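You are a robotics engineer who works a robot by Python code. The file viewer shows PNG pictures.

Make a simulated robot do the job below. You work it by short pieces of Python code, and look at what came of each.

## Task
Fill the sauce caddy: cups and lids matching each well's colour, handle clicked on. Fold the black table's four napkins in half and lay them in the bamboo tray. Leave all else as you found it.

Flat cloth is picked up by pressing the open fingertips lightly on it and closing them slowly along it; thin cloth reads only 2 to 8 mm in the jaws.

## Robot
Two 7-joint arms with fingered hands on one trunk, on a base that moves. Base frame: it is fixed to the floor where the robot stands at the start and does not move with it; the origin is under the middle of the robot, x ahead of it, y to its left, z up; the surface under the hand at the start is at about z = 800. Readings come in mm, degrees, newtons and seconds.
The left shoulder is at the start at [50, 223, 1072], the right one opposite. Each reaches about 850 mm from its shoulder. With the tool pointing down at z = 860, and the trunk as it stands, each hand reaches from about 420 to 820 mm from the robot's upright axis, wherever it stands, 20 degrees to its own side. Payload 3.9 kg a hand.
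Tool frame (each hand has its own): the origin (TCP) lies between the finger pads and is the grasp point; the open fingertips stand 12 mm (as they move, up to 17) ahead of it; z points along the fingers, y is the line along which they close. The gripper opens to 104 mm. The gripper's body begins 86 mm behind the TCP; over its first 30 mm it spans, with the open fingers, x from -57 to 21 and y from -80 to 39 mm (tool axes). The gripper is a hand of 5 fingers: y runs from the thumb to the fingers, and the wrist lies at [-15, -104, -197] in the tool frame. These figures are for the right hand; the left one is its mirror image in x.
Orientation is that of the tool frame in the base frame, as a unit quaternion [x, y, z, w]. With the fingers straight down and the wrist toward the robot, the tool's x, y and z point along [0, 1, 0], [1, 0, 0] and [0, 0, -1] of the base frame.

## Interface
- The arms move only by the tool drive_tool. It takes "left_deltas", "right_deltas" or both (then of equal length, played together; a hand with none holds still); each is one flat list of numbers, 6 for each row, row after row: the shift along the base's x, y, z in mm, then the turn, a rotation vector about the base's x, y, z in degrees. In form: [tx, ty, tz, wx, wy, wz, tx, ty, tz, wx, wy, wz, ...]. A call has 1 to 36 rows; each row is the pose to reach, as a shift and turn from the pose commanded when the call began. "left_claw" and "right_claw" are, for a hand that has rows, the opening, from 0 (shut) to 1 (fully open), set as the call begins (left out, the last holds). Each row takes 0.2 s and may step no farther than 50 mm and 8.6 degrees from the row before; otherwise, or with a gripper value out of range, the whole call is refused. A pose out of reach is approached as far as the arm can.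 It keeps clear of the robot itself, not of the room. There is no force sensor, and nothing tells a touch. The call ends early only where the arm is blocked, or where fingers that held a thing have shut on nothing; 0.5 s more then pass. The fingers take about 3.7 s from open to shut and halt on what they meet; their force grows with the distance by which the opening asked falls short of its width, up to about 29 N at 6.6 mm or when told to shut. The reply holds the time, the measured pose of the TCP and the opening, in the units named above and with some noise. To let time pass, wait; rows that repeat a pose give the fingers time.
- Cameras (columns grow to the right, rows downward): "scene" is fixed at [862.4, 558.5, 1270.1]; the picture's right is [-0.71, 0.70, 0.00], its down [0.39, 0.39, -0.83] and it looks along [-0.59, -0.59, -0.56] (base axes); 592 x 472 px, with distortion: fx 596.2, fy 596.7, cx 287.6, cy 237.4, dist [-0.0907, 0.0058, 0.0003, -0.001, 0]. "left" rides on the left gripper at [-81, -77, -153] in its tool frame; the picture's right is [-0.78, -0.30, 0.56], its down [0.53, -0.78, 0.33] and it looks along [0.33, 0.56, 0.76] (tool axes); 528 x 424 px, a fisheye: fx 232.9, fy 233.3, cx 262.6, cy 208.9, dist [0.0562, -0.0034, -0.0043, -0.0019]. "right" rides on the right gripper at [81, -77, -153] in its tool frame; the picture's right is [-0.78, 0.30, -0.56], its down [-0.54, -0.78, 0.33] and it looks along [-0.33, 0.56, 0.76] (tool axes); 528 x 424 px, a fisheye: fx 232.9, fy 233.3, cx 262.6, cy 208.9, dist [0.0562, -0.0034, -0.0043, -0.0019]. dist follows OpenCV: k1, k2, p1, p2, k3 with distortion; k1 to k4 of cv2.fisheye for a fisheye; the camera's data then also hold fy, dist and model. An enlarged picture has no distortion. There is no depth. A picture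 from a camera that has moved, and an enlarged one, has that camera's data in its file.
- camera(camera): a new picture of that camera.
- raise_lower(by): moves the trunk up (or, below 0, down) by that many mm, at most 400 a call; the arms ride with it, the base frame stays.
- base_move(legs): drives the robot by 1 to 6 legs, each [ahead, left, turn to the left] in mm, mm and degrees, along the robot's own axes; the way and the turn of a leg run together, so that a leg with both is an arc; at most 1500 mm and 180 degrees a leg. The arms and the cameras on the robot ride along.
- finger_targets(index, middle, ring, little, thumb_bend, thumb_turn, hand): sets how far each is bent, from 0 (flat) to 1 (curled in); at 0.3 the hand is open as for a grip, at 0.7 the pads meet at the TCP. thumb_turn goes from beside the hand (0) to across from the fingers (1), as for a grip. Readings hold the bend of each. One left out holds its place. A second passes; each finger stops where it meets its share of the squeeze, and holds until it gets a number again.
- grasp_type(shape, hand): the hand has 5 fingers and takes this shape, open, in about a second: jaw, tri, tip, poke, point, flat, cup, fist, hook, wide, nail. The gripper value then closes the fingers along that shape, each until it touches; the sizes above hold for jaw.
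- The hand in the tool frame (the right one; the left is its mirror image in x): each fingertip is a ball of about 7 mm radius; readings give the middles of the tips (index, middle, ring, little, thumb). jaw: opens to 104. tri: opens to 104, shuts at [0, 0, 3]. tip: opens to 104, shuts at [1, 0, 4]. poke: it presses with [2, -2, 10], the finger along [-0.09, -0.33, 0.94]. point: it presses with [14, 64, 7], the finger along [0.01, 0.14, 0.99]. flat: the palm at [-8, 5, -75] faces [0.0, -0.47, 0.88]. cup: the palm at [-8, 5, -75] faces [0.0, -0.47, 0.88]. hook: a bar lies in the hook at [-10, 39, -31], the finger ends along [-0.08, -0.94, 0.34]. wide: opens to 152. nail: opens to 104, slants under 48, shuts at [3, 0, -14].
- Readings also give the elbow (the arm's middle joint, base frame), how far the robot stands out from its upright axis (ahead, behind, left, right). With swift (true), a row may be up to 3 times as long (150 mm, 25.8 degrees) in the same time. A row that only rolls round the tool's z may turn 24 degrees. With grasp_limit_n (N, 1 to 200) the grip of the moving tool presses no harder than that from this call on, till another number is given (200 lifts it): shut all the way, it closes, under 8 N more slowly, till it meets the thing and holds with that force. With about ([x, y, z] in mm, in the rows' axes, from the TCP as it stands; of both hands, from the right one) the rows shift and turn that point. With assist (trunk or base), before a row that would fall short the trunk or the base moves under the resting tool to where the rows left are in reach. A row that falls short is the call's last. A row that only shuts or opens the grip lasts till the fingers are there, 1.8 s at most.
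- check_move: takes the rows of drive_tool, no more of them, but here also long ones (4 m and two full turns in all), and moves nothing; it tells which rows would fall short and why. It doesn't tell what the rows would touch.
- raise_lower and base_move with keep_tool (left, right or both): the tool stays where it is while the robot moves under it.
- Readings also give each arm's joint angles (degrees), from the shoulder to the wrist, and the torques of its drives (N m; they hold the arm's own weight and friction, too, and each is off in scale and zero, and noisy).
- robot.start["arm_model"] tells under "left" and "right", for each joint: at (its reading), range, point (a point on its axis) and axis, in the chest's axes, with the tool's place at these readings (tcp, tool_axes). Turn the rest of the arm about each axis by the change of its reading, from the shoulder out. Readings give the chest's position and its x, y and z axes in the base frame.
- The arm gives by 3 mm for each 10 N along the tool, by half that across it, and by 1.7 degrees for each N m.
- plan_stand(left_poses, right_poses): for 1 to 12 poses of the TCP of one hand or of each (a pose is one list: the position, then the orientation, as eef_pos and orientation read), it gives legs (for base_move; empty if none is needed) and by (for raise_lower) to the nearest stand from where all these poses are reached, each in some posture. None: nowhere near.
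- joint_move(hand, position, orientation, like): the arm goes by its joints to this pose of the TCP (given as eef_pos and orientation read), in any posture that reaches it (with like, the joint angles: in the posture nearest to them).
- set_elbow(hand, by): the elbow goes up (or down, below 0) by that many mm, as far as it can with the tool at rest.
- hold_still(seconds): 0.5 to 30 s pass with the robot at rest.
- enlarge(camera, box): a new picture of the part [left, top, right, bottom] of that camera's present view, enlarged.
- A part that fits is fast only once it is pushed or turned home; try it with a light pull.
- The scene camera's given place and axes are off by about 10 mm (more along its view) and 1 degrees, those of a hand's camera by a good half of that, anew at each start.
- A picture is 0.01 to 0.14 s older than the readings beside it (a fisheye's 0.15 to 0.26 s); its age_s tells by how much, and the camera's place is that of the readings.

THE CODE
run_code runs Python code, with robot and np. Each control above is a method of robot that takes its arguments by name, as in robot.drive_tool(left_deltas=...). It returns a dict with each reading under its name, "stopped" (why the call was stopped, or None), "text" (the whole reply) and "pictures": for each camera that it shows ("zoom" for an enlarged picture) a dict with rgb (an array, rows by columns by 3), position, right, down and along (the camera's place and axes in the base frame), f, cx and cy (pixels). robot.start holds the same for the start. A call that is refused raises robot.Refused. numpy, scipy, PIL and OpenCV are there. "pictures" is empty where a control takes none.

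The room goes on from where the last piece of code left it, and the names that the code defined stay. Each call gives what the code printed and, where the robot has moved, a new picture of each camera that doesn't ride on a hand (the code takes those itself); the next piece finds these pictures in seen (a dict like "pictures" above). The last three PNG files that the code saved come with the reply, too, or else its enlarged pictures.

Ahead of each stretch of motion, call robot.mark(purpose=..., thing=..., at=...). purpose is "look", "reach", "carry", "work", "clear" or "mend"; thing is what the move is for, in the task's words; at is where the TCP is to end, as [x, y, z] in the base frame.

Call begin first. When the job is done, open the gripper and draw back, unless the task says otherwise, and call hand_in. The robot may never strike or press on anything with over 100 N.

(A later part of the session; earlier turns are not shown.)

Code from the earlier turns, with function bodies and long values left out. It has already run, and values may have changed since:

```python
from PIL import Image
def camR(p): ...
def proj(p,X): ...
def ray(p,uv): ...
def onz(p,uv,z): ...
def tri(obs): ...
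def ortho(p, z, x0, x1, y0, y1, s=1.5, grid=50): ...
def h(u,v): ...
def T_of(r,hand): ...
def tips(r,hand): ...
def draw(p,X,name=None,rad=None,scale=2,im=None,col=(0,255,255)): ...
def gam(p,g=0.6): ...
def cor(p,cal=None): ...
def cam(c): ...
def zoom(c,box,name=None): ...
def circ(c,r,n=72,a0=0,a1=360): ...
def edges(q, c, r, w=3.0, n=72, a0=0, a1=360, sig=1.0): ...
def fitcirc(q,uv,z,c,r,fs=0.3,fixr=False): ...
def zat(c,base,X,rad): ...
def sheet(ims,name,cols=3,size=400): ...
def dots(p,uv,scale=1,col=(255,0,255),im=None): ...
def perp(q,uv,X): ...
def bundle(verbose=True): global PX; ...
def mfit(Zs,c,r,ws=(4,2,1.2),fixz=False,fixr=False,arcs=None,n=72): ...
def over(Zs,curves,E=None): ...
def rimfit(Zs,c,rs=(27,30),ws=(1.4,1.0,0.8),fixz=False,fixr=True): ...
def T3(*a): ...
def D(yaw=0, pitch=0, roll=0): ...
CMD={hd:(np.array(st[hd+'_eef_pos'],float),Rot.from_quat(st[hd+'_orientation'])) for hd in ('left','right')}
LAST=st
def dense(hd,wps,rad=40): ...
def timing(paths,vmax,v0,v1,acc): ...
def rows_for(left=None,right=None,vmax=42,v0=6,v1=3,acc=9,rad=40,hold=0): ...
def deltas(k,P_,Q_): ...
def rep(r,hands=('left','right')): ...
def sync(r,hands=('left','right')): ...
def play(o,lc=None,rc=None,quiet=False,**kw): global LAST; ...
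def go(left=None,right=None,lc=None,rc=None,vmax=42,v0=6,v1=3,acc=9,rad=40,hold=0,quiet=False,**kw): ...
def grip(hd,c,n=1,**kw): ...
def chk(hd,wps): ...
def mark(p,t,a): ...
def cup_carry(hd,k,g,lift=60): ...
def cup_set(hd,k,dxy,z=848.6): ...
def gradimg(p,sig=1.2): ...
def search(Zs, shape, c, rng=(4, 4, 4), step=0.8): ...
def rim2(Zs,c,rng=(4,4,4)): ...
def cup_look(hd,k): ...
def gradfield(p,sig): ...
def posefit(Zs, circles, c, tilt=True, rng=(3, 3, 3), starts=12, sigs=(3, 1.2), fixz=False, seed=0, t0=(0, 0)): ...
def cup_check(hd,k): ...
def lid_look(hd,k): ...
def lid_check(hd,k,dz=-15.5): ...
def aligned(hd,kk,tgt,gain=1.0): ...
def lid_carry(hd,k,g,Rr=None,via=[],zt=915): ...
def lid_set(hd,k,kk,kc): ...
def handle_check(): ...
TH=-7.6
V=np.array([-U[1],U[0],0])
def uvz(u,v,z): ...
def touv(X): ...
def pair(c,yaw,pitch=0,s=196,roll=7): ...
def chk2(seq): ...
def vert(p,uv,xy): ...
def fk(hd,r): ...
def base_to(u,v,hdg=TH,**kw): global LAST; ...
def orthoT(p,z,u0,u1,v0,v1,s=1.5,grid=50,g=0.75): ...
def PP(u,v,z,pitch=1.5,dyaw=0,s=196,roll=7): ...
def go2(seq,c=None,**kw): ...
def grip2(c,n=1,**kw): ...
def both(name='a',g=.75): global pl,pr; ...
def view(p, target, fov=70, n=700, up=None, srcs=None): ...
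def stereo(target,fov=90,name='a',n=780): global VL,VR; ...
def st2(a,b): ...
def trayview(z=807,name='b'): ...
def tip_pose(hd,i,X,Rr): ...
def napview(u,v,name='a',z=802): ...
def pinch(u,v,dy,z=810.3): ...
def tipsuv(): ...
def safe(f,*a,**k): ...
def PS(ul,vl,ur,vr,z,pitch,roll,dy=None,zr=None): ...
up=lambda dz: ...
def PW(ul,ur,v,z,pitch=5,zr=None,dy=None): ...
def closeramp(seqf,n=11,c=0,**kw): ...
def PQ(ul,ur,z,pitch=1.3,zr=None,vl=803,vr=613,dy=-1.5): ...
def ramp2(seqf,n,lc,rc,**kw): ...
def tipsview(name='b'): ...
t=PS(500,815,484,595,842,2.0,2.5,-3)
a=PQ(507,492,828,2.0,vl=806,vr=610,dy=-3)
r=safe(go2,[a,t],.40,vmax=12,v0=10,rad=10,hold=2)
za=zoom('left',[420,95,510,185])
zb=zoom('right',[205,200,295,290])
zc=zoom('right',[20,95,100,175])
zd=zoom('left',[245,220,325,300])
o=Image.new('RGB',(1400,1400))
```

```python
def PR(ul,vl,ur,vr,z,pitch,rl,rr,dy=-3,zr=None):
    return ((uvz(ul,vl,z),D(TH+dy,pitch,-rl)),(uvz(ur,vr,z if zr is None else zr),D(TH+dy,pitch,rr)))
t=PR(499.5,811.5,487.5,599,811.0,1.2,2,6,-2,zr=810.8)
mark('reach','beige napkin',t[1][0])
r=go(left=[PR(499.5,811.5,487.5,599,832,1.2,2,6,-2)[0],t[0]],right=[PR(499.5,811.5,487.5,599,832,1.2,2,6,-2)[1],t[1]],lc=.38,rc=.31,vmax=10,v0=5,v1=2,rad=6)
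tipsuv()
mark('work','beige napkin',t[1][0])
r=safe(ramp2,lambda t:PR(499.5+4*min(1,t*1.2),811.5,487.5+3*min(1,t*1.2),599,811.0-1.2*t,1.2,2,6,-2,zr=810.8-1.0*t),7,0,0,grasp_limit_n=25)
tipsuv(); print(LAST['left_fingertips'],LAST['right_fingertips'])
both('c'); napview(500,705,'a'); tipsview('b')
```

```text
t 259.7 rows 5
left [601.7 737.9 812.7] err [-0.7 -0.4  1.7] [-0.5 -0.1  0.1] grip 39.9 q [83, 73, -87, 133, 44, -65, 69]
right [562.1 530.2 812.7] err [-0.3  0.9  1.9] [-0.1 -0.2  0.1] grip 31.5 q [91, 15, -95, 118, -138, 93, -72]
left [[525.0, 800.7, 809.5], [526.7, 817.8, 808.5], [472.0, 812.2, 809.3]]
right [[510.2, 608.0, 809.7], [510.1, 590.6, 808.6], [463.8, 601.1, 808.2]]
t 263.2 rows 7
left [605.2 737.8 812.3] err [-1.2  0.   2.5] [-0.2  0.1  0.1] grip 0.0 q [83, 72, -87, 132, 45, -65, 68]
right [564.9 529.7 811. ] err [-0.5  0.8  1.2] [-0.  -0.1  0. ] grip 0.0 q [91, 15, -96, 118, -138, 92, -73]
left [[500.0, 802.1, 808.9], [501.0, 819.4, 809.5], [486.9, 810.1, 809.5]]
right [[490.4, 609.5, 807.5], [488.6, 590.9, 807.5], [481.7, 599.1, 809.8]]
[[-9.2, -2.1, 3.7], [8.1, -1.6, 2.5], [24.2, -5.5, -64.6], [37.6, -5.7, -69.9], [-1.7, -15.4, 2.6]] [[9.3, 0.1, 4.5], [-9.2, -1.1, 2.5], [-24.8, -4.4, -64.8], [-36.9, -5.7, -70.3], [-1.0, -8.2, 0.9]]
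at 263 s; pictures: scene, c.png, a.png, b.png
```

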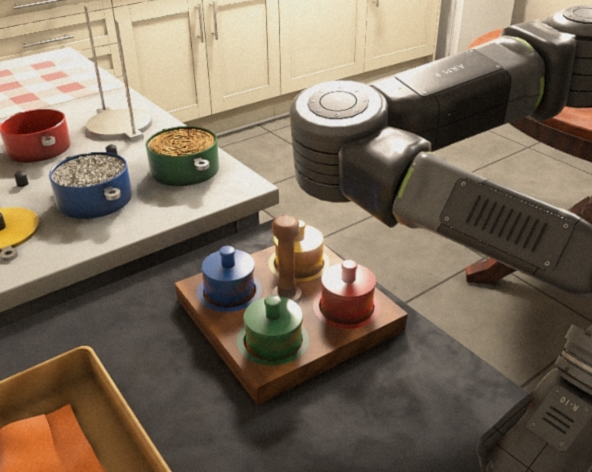

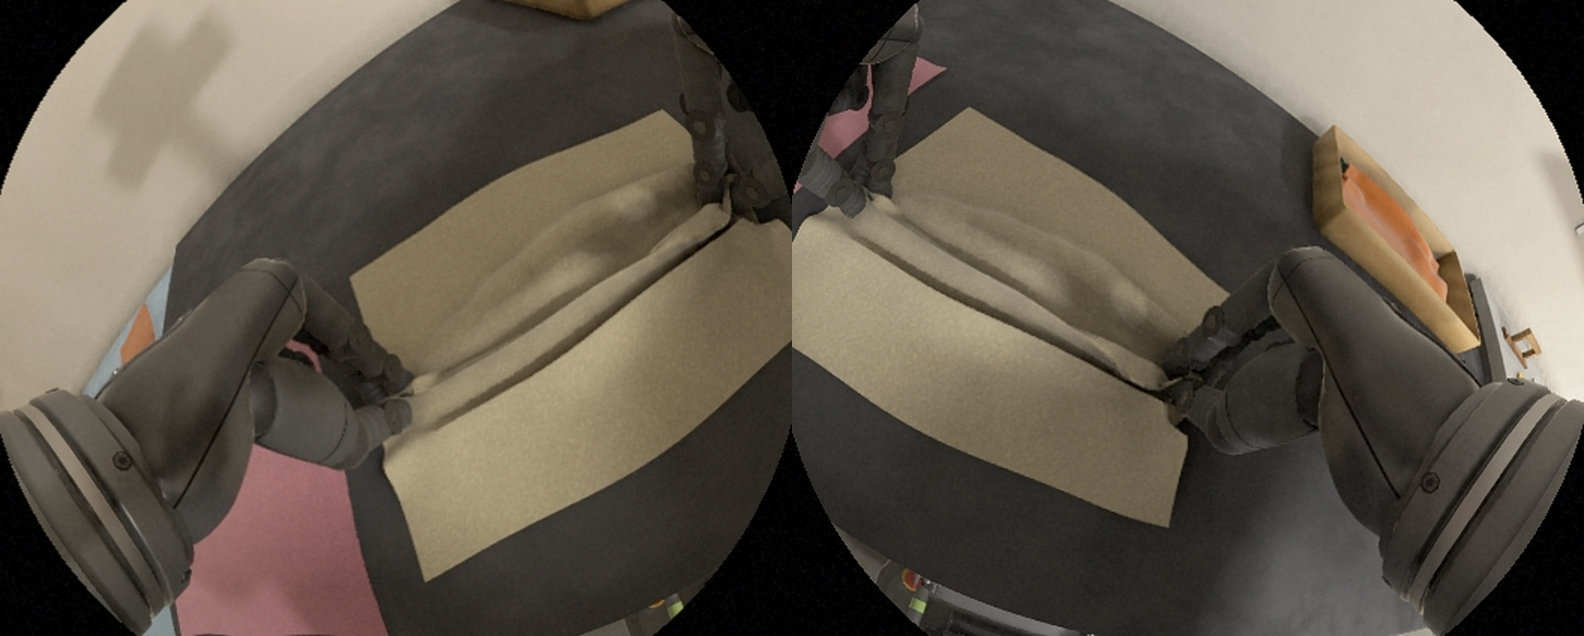

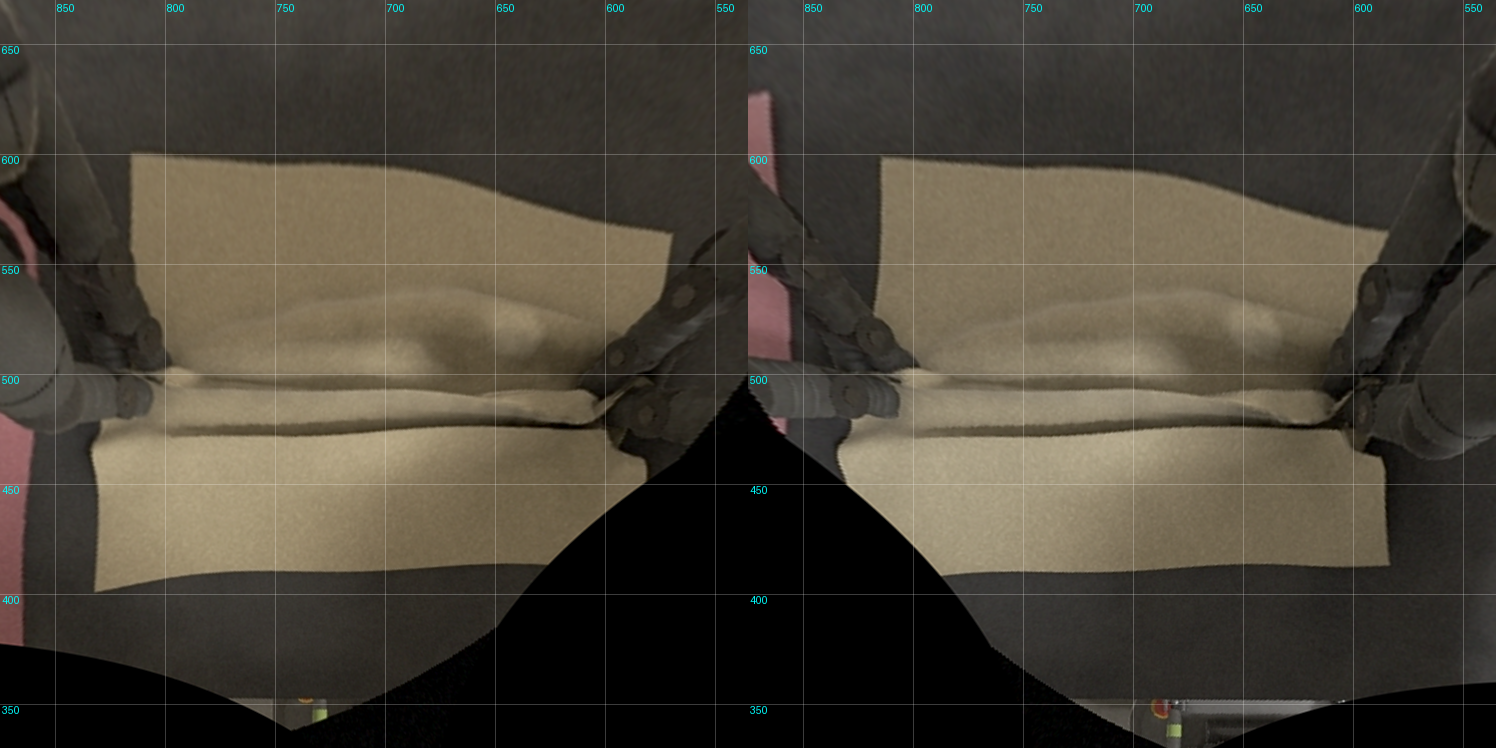

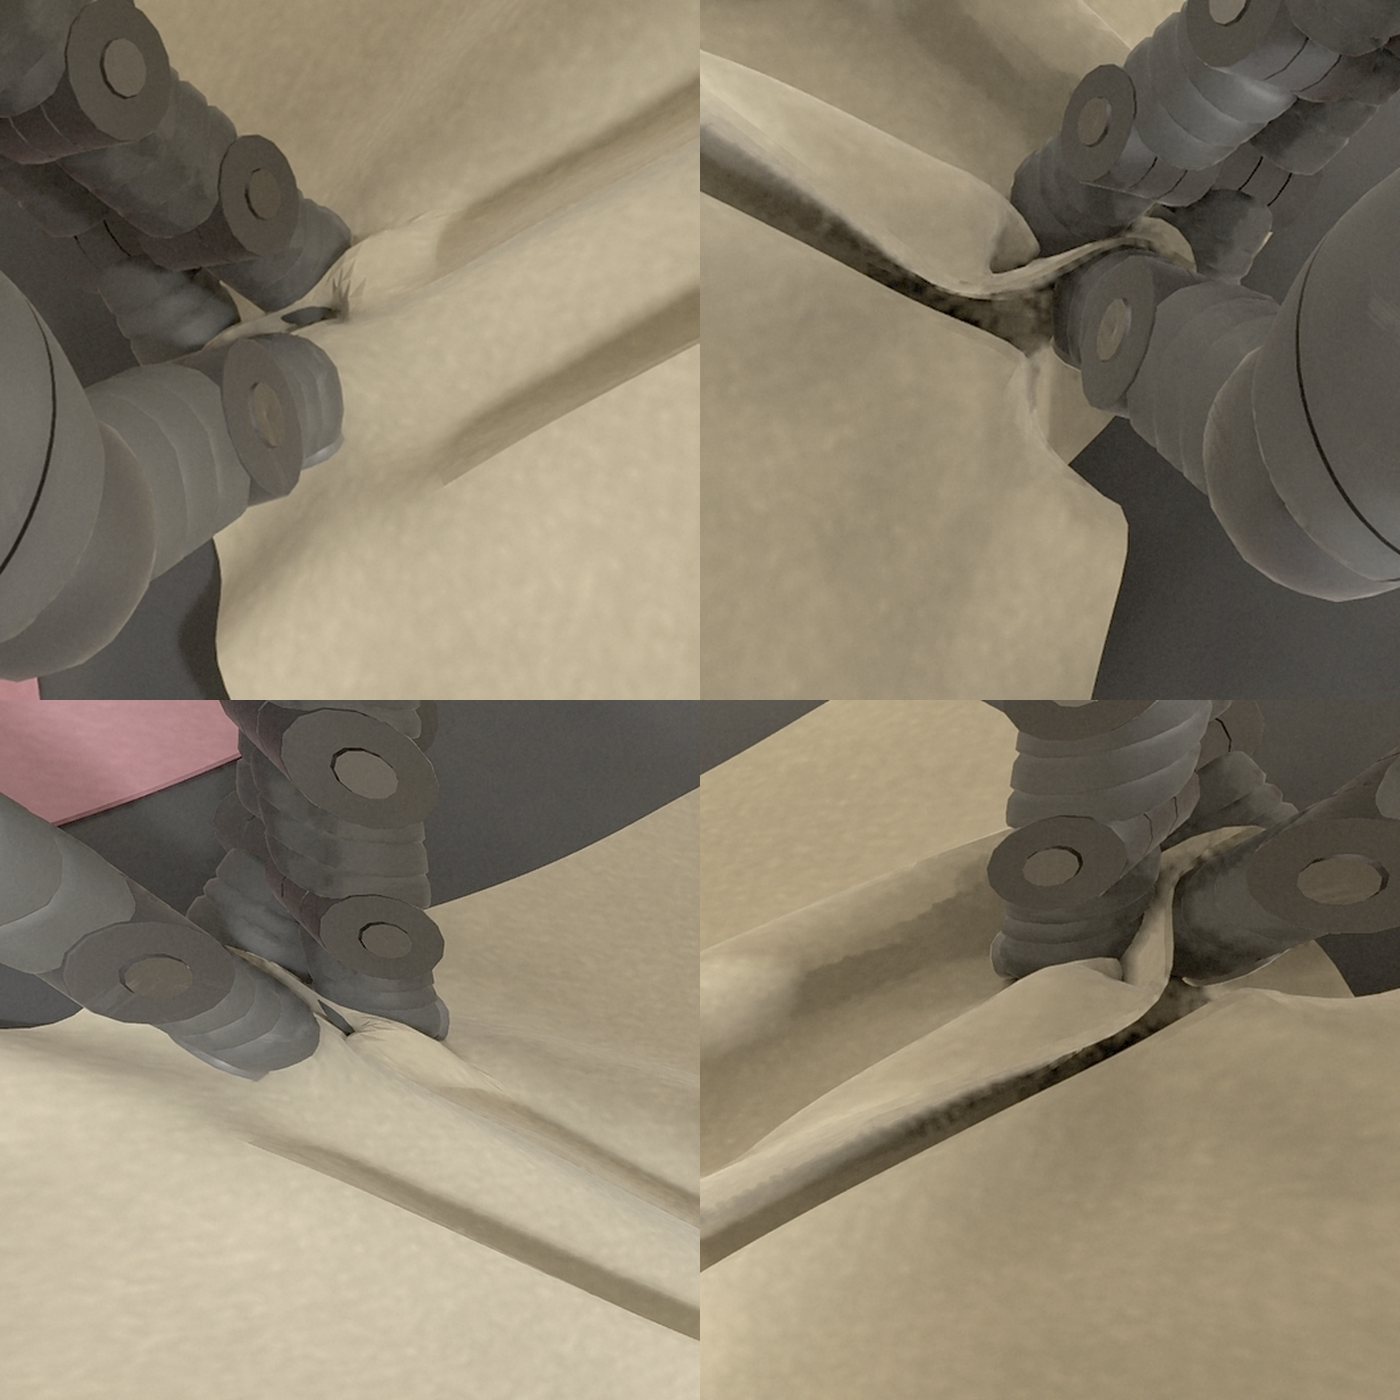

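```python
t=PR(505,810.5,495,600,945,3,3,6,-2)
mark('carry','beige napkin',t[1][0])
r=safe(go2,[PR(503.5,811,491,599.5,850,1.5,2,6,-2),t],None,vmax=26,v0=4,v1=4,acc=5,rad=20)
print(LAST['left_fingertips'],LAST['right_fingertips'])
both('c'); stereo(uvz(500,705,885),95,'a')
```

```text
t 265.7 rows 9
left [607.3 736.8 946.1] err [-0.5  0.2  1.1] [-0.3 -0.1  0.1] grip 0.0 q [100, 73, -76, 132, 68, -77, 61]
right [569.6 529.8 945.4] err [-0.4  0.5  0.4] [-0.1 -0.1 -0.1] grip 0.0 q [104, 15, -82, 118, -122, 100, -78]
[[-9.2, -2.1, 3.7], [8.1, -1.6, 2.5], [25.0, -3.9, -66.1], [37.1, -5.2, -70.5], [-1.7, -15.4, 2.6]] [[9.3, 0.1, 4.5], [-9.2, -1.1, 2.5], [-24.8, -4.4, -64.8], [-36.9, -5.7, -70.3], [-1.0, -8.2, 0.9]]
at 266 s; pictures: scene, c.png, a.png
```

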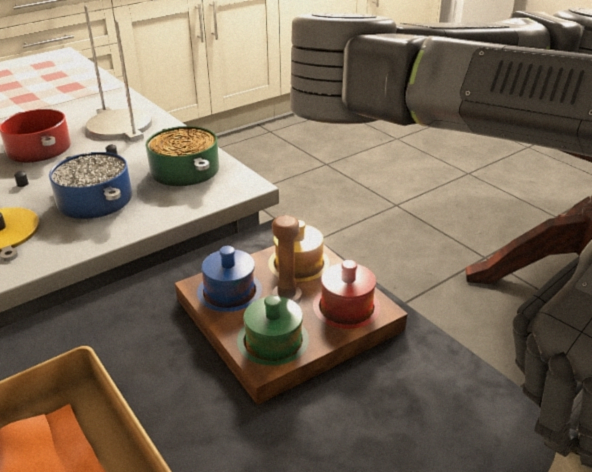

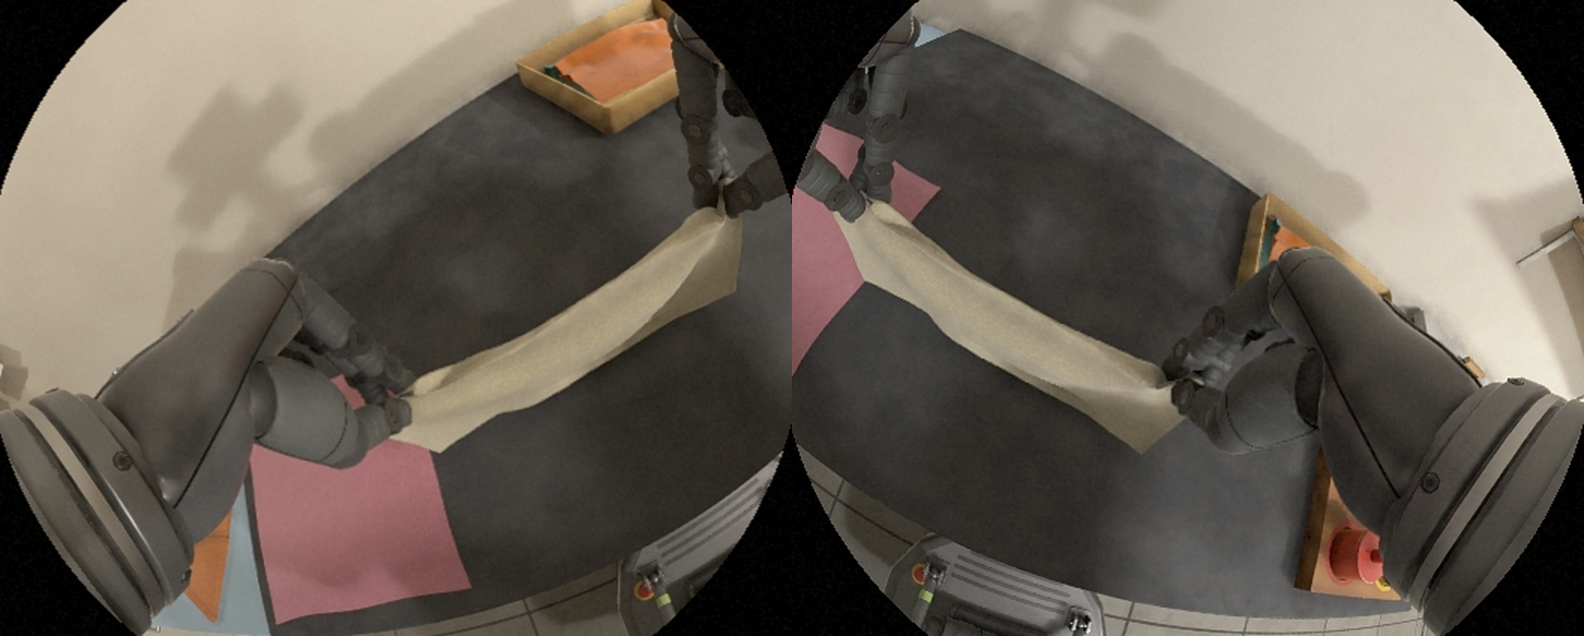

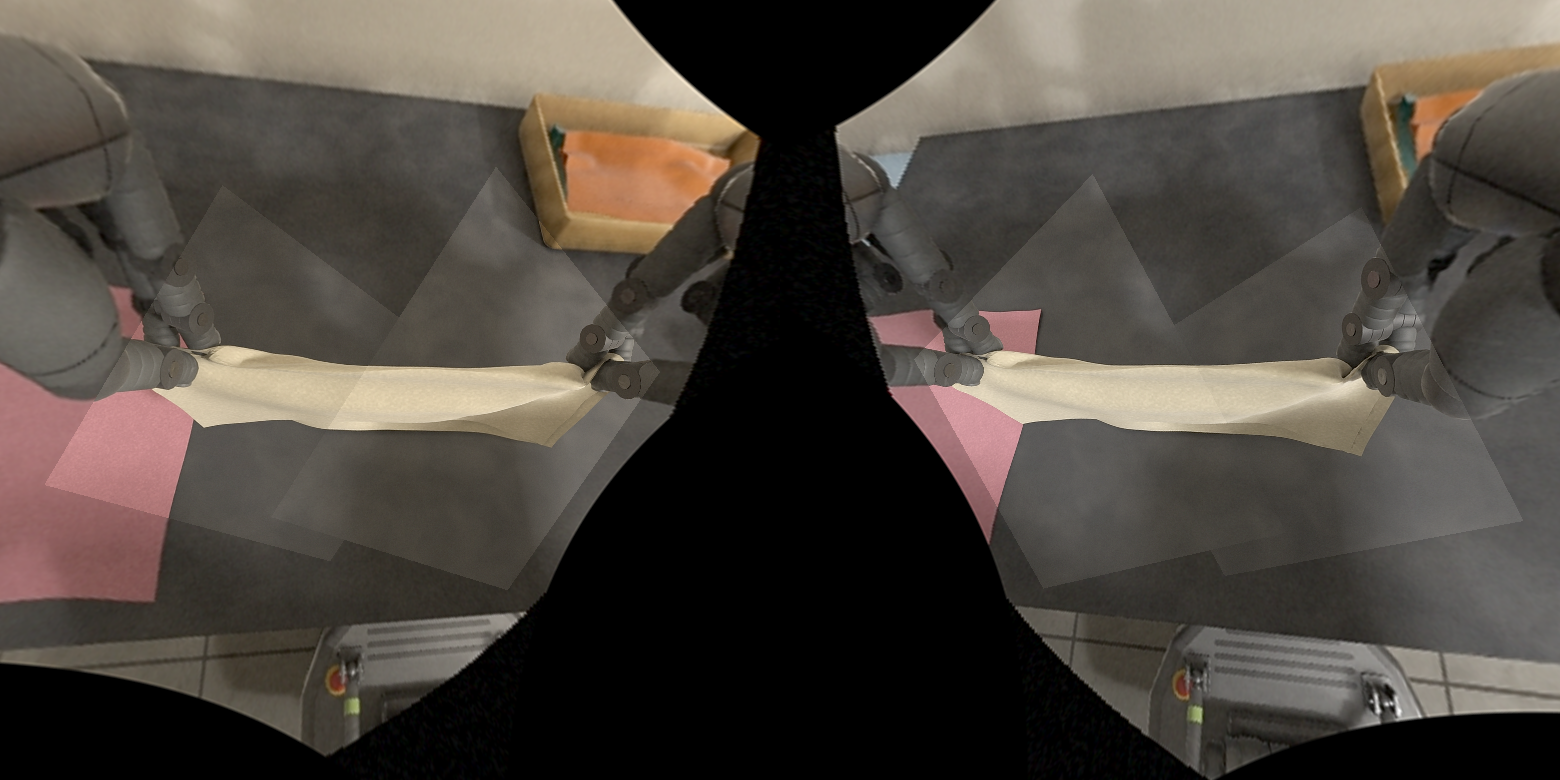

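```python
print('near-left',st2((205,427),(1022,424)),'near-right',st2((552,447),(1361,455)))
S2=np.hypot(810.5-600,10)
def PB(ul,ur,v,z,pitch,zr=None,rl=3.5,rr=5.5,dyo=0.7):
    d=np.sqrt(S2**2-(ul-ur)**2)/2
    dy=np.degrees(np.arctan2(ur-ul,2*d))+dyo
    return PR(ul,v+d,ur,v-d,z,pitch,rl,rr,dy,zr)
t=PB(742,742,347,1000,7)
mark('carry','beige napkin',t[1][0])
r=base_to(131,532)
print([touv(CMD[k][0]).round(1) for k in CMD])
seq=[PB(690,686,620,1002,5),t]
print(chk2(seq))
r=safe(go2,seq,None,vmax=36,v0=5,v1=3,acc=5,rad=90)
print(r['left_elbow'],r['right_elbow'])
both('c'); stereo(uvz(742,347,930),95,'a')
```

```text
near-left (array([487., 831., 844.]), [0.4, 0.4]) near-right (array([467., 581., 853.]), [0.1, 0.1])
leg [ 71.  -27.4   0. ] now [197.9, 508.5, -7.8] [128.9 530.2] t 268.1
left [672.8 699.9 946.3] err [1.1 0.9 1.3] [-0.3 -0.1 -0. ] grip 0.0 q [100, 73, -76, 132, 68, -77, 61]
right [635.  493.1 945.6] err [0.7 1.5 0.6] [-0.1 -0.1 -0.2] grip 0.0 q [104, 15, -82, 118, -122, 100, -78]
[array([573.4, 781.7]), array([563.7, 571.2])]
every row is in reach
t 274.0 rows 18
left [ 797.1  350.9 1001.1] err [1.8 0.6 1.1] [-0.4 -0.3 -0.1] grip 0.0 q [108, 4, -82, 76, 56, -84, 73]
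right [ 768.1  142.4 1000.6] err [0.7 1.  0.6] [ 0.  -0.4 -0. ] grip 0.0 q [102, 56, -74, 95, -110, 70, -140]
[601.0, 685.0, 1123.0] [379.0, -6.0, 1086.0]
at 274 s; pictures: scene, c.png, a.png
```

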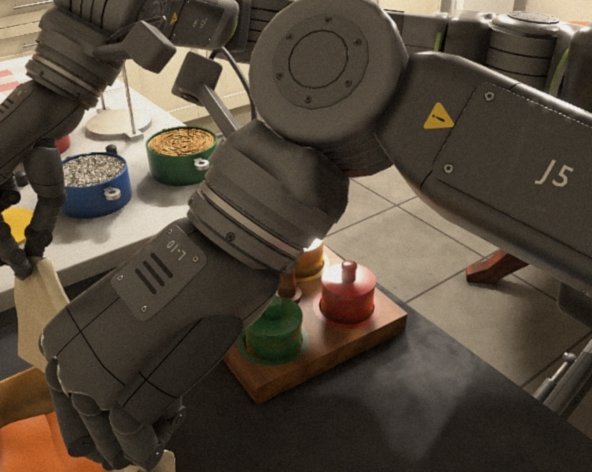

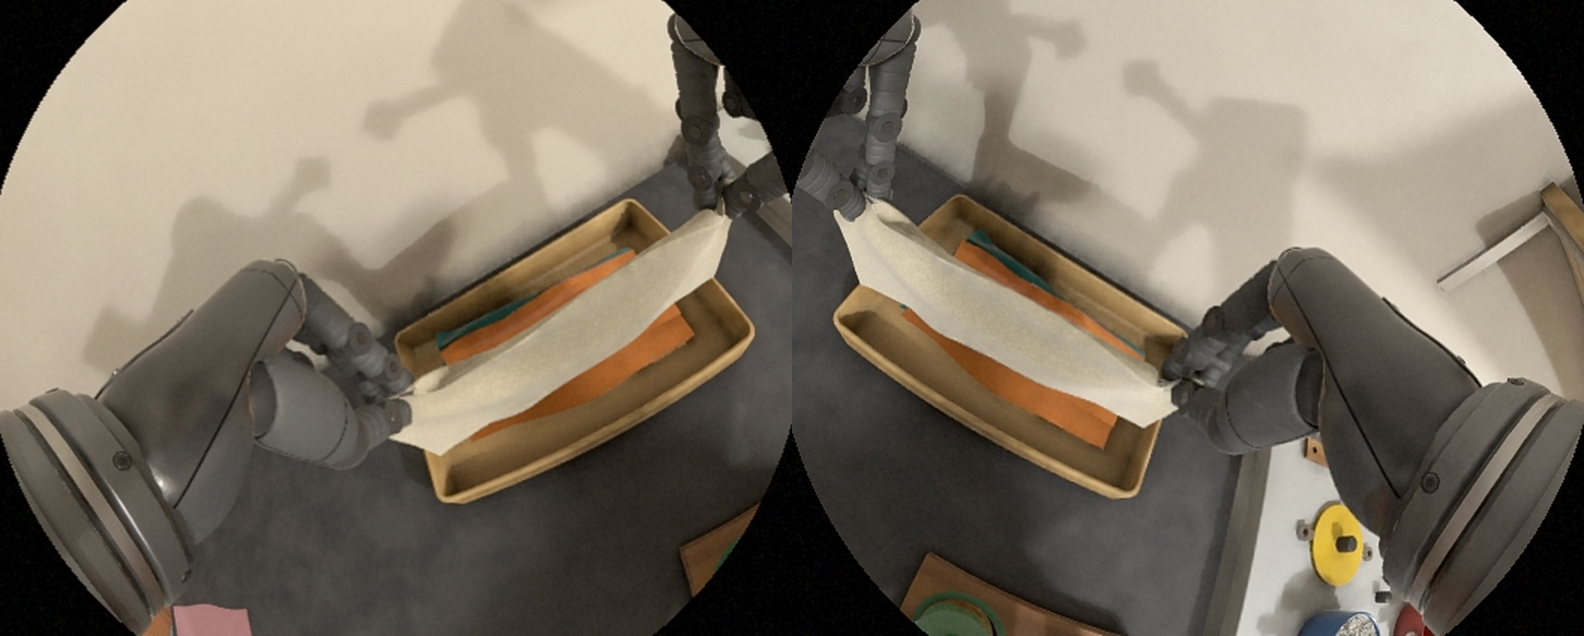

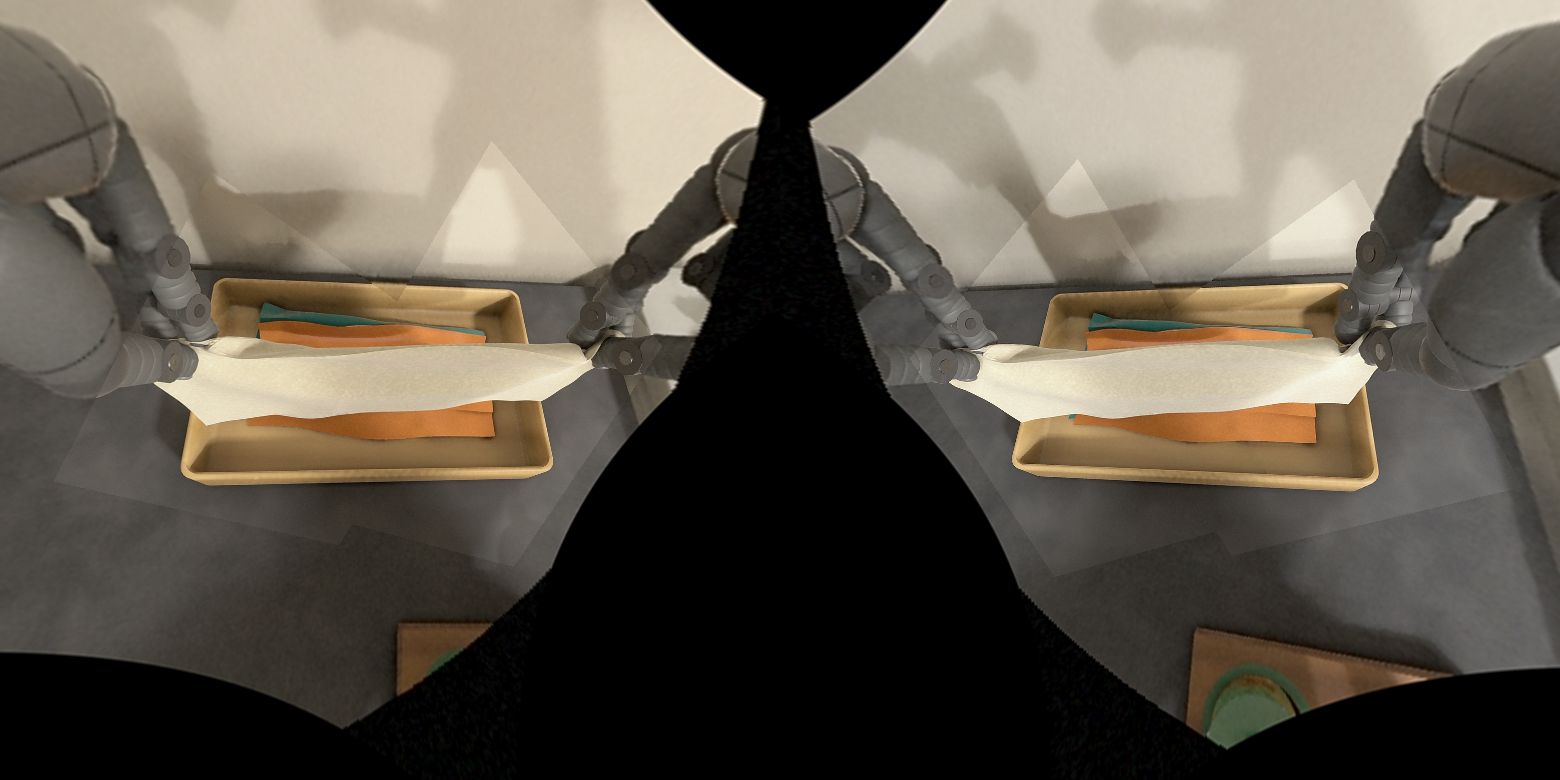

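```python
print('near-left',st2((207,425),(1025,421)),'near-right',st2((533,400),(1347,405)), 'mid',st2((320,417),(1130,417)))
zs=zoom('scene',[0,230,200,472])
Image.fromarray(gam(zs,.8)['rgb']).save('b.png'); print(zs['rgb'].shape)
tipsuv()
```

```text
near-left (array([734., 479., 882.]), [0.1, 0.1]) near-right (array([752., 219., 881.]), [1.0, 1.0]) mid (array([754., 400., 838.]), [0.1, 0.1])
(476, 592, 3)
left [[742.1, 443.8, 997.8], [742.4, 461.1, 997.9], [728.8, 451.2, 996.7]]
right [[743.0, 252.4, 997.1], [742.4, 233.8, 998.7], [734.5, 241.7, 998.6]]
at 274 s; pictures: b.png
```

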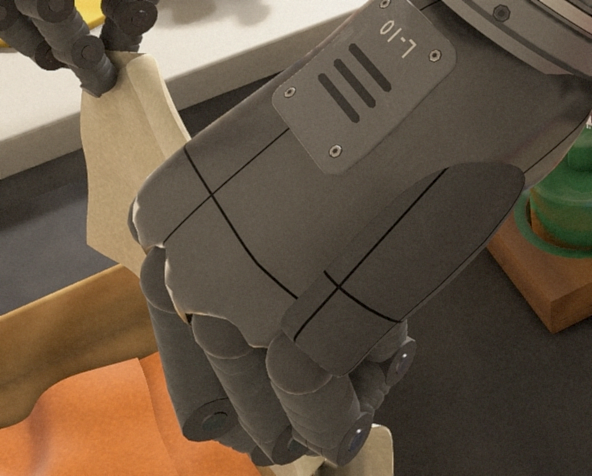

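```python
o=np.array(zs['position']); 
for px in [(86,244),(97,95),(82,130)]:
    d=ray(zs,px)[0]
    for vv in (215,225,235,250):
        s_=(vv-o@V)/(d@V); X=o+s_*d; print(px,vv,np.r_[touv(X),X[2]].round(0))
trayview(812,'b')
```

```text
(86, 244) 215 [746. 215. 886.]
(86, 244) 225 [746. 225. 894.]
(86, 244) 235 [747. 235. 903.]
(86, 244) 250 [748. 250. 915.]
(97, 95) 215 [722. 215. 963.]
(97, 95) 225 [723. 225. 969.]
(97, 95) 235 [724. 235. 976.]
(97, 95) 250 [726. 250. 986.]
(82, 130) 215 [732. 215. 948.]
(82, 130) 225 [733. 225. 955.]
(82, 130) 235 [734. 235. 962.]
(82, 130) 250 [736. 250. 973.]
at 274 s; pictures: b.png
```

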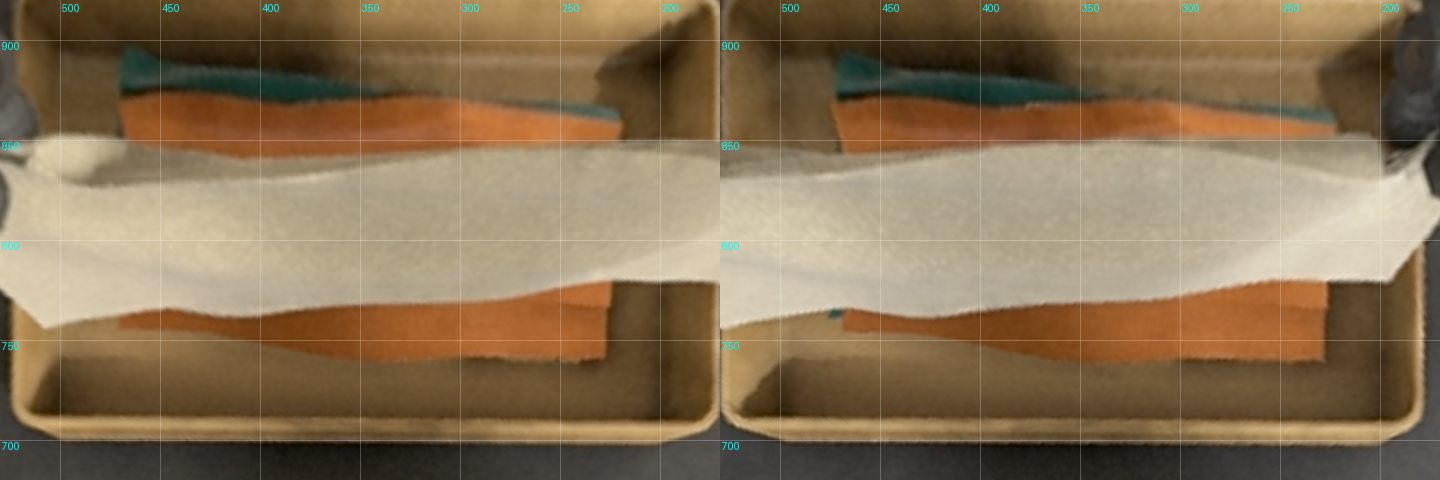

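```python
mark('carry','beige napkin',PB(838,838,347,846,10)[1][0])
seq=[PB(733,722,347,950,7),PB(733,722,347,921,7),PB(741,731,347,908,7)]
r=safe(go2,seq,None,vmax=16,v0=5,v1=3,acc=4,rad=8)
both('c'); stereo(uvz(742,347,860),90,'a'); trayview(807,'b')
```

```text
t 276.3 rows 9
left [795.7 350.8 909. ] err [1.4 0.5 1. ] [-0.2 -0.1 -0. ] grip 0.0 q [99, 7, -86, 80, 48, -77, 76]
right [757.5 143.6 908.2] err [0.9 0.7 0.2] [ 0.2 -0.1 -0.1] grip 0.0 q [92, 60, -78, 101, -120, 62, -130]
at 277 s; pictures: scene, c.png, a.png, b.png
```

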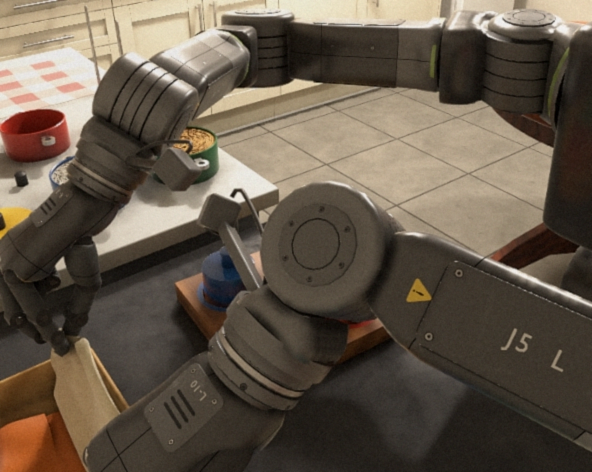

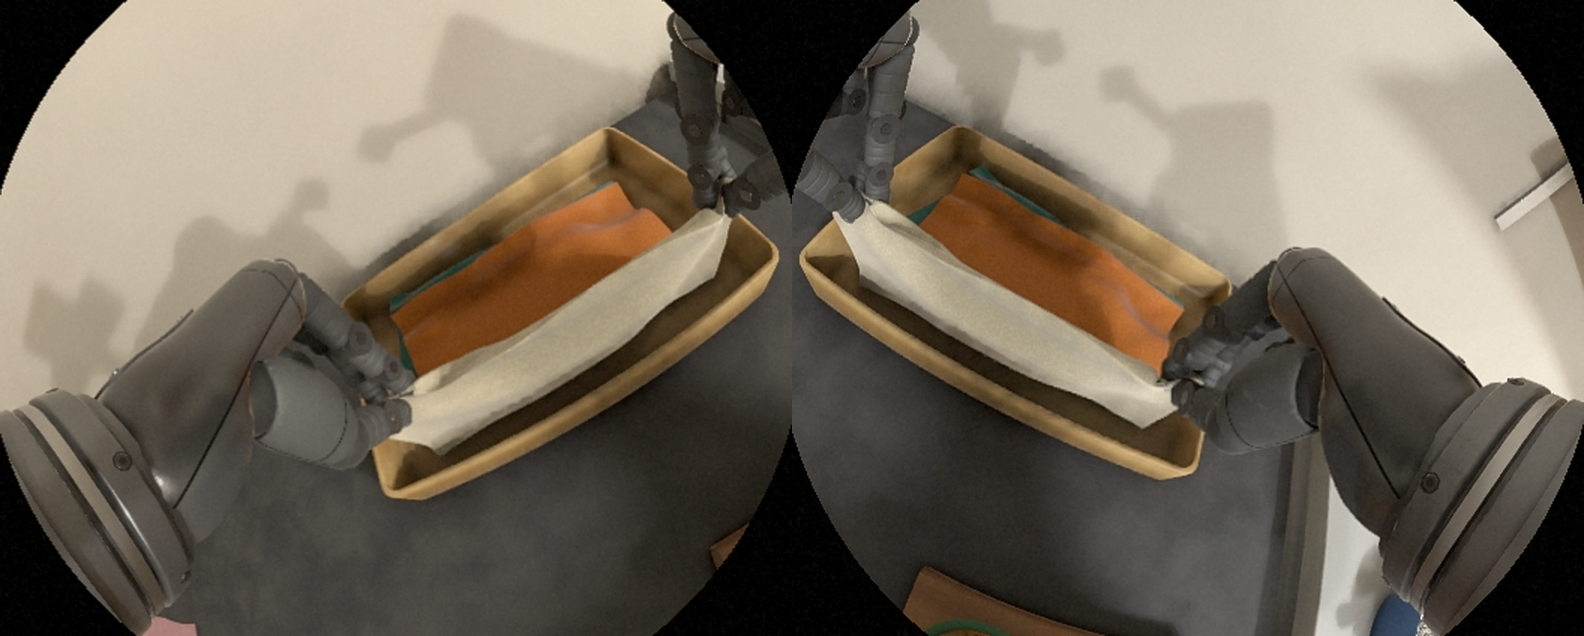

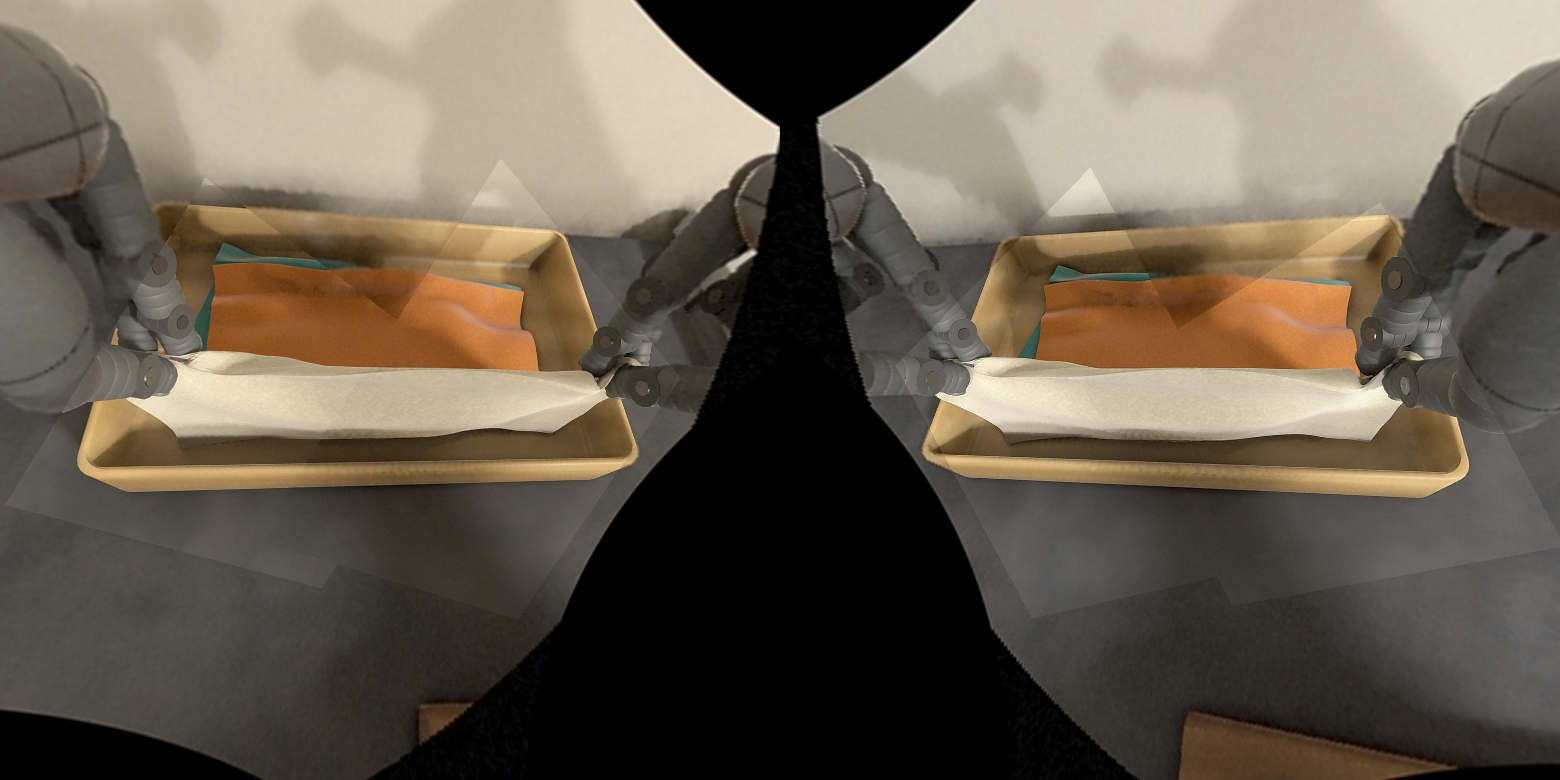

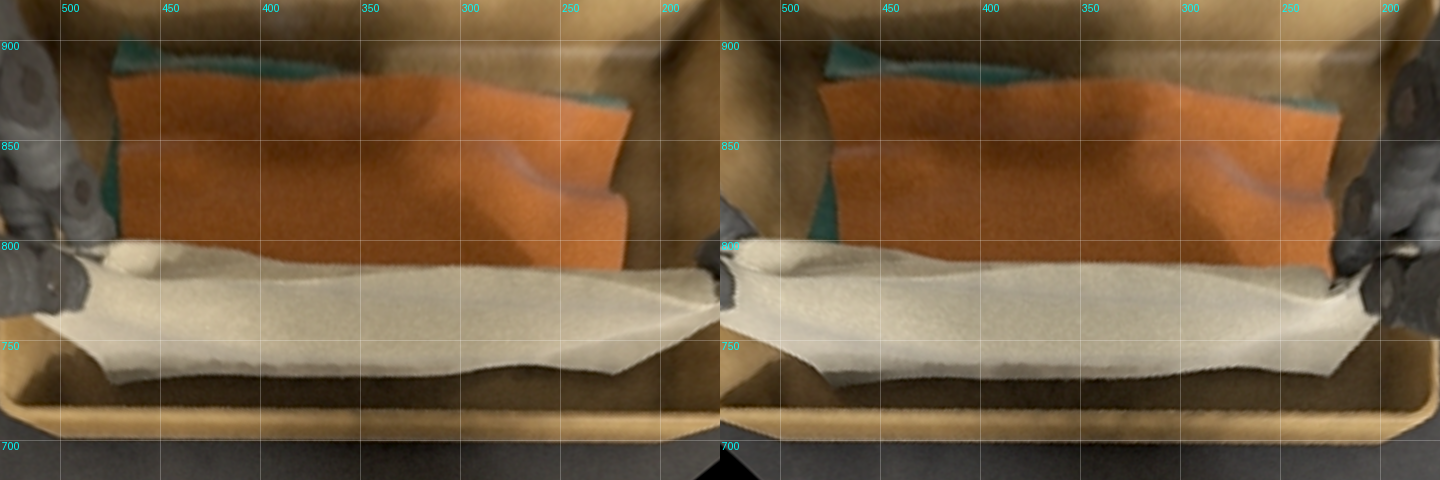

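```python
seq=[PB(758,753,347,901,7),PB(786,783,347,882,8),PB(808,806,347,863,9),PB(828,827,347,848,10)]
print(chk2(seq))
r=safe(go2,seq,None,vmax=13,v0=5,v1=3,acc=4,rad=10)
both('c'); stereo(uvz(790,347,830),90,'a'); trayview(812,'b')
```

```text
every row is in reach
t 279.3 rows 11
left [882.3 339.1 849.4] err [1.7 0.2 1.4] [-0.3 -0.5 -0.2] grip 0.0 q [93, -1, -90, 55, 43, -62, 70]
right [852.3 131.5 848.2] err [0.6 1.4 0.2] [ 0.2 -0.2 -0.3] grip 0.0 q [88, 47, -81, 77, -120, 47, -140]
at 279 s; pictures: scene, c.png, a.png, b.png
```

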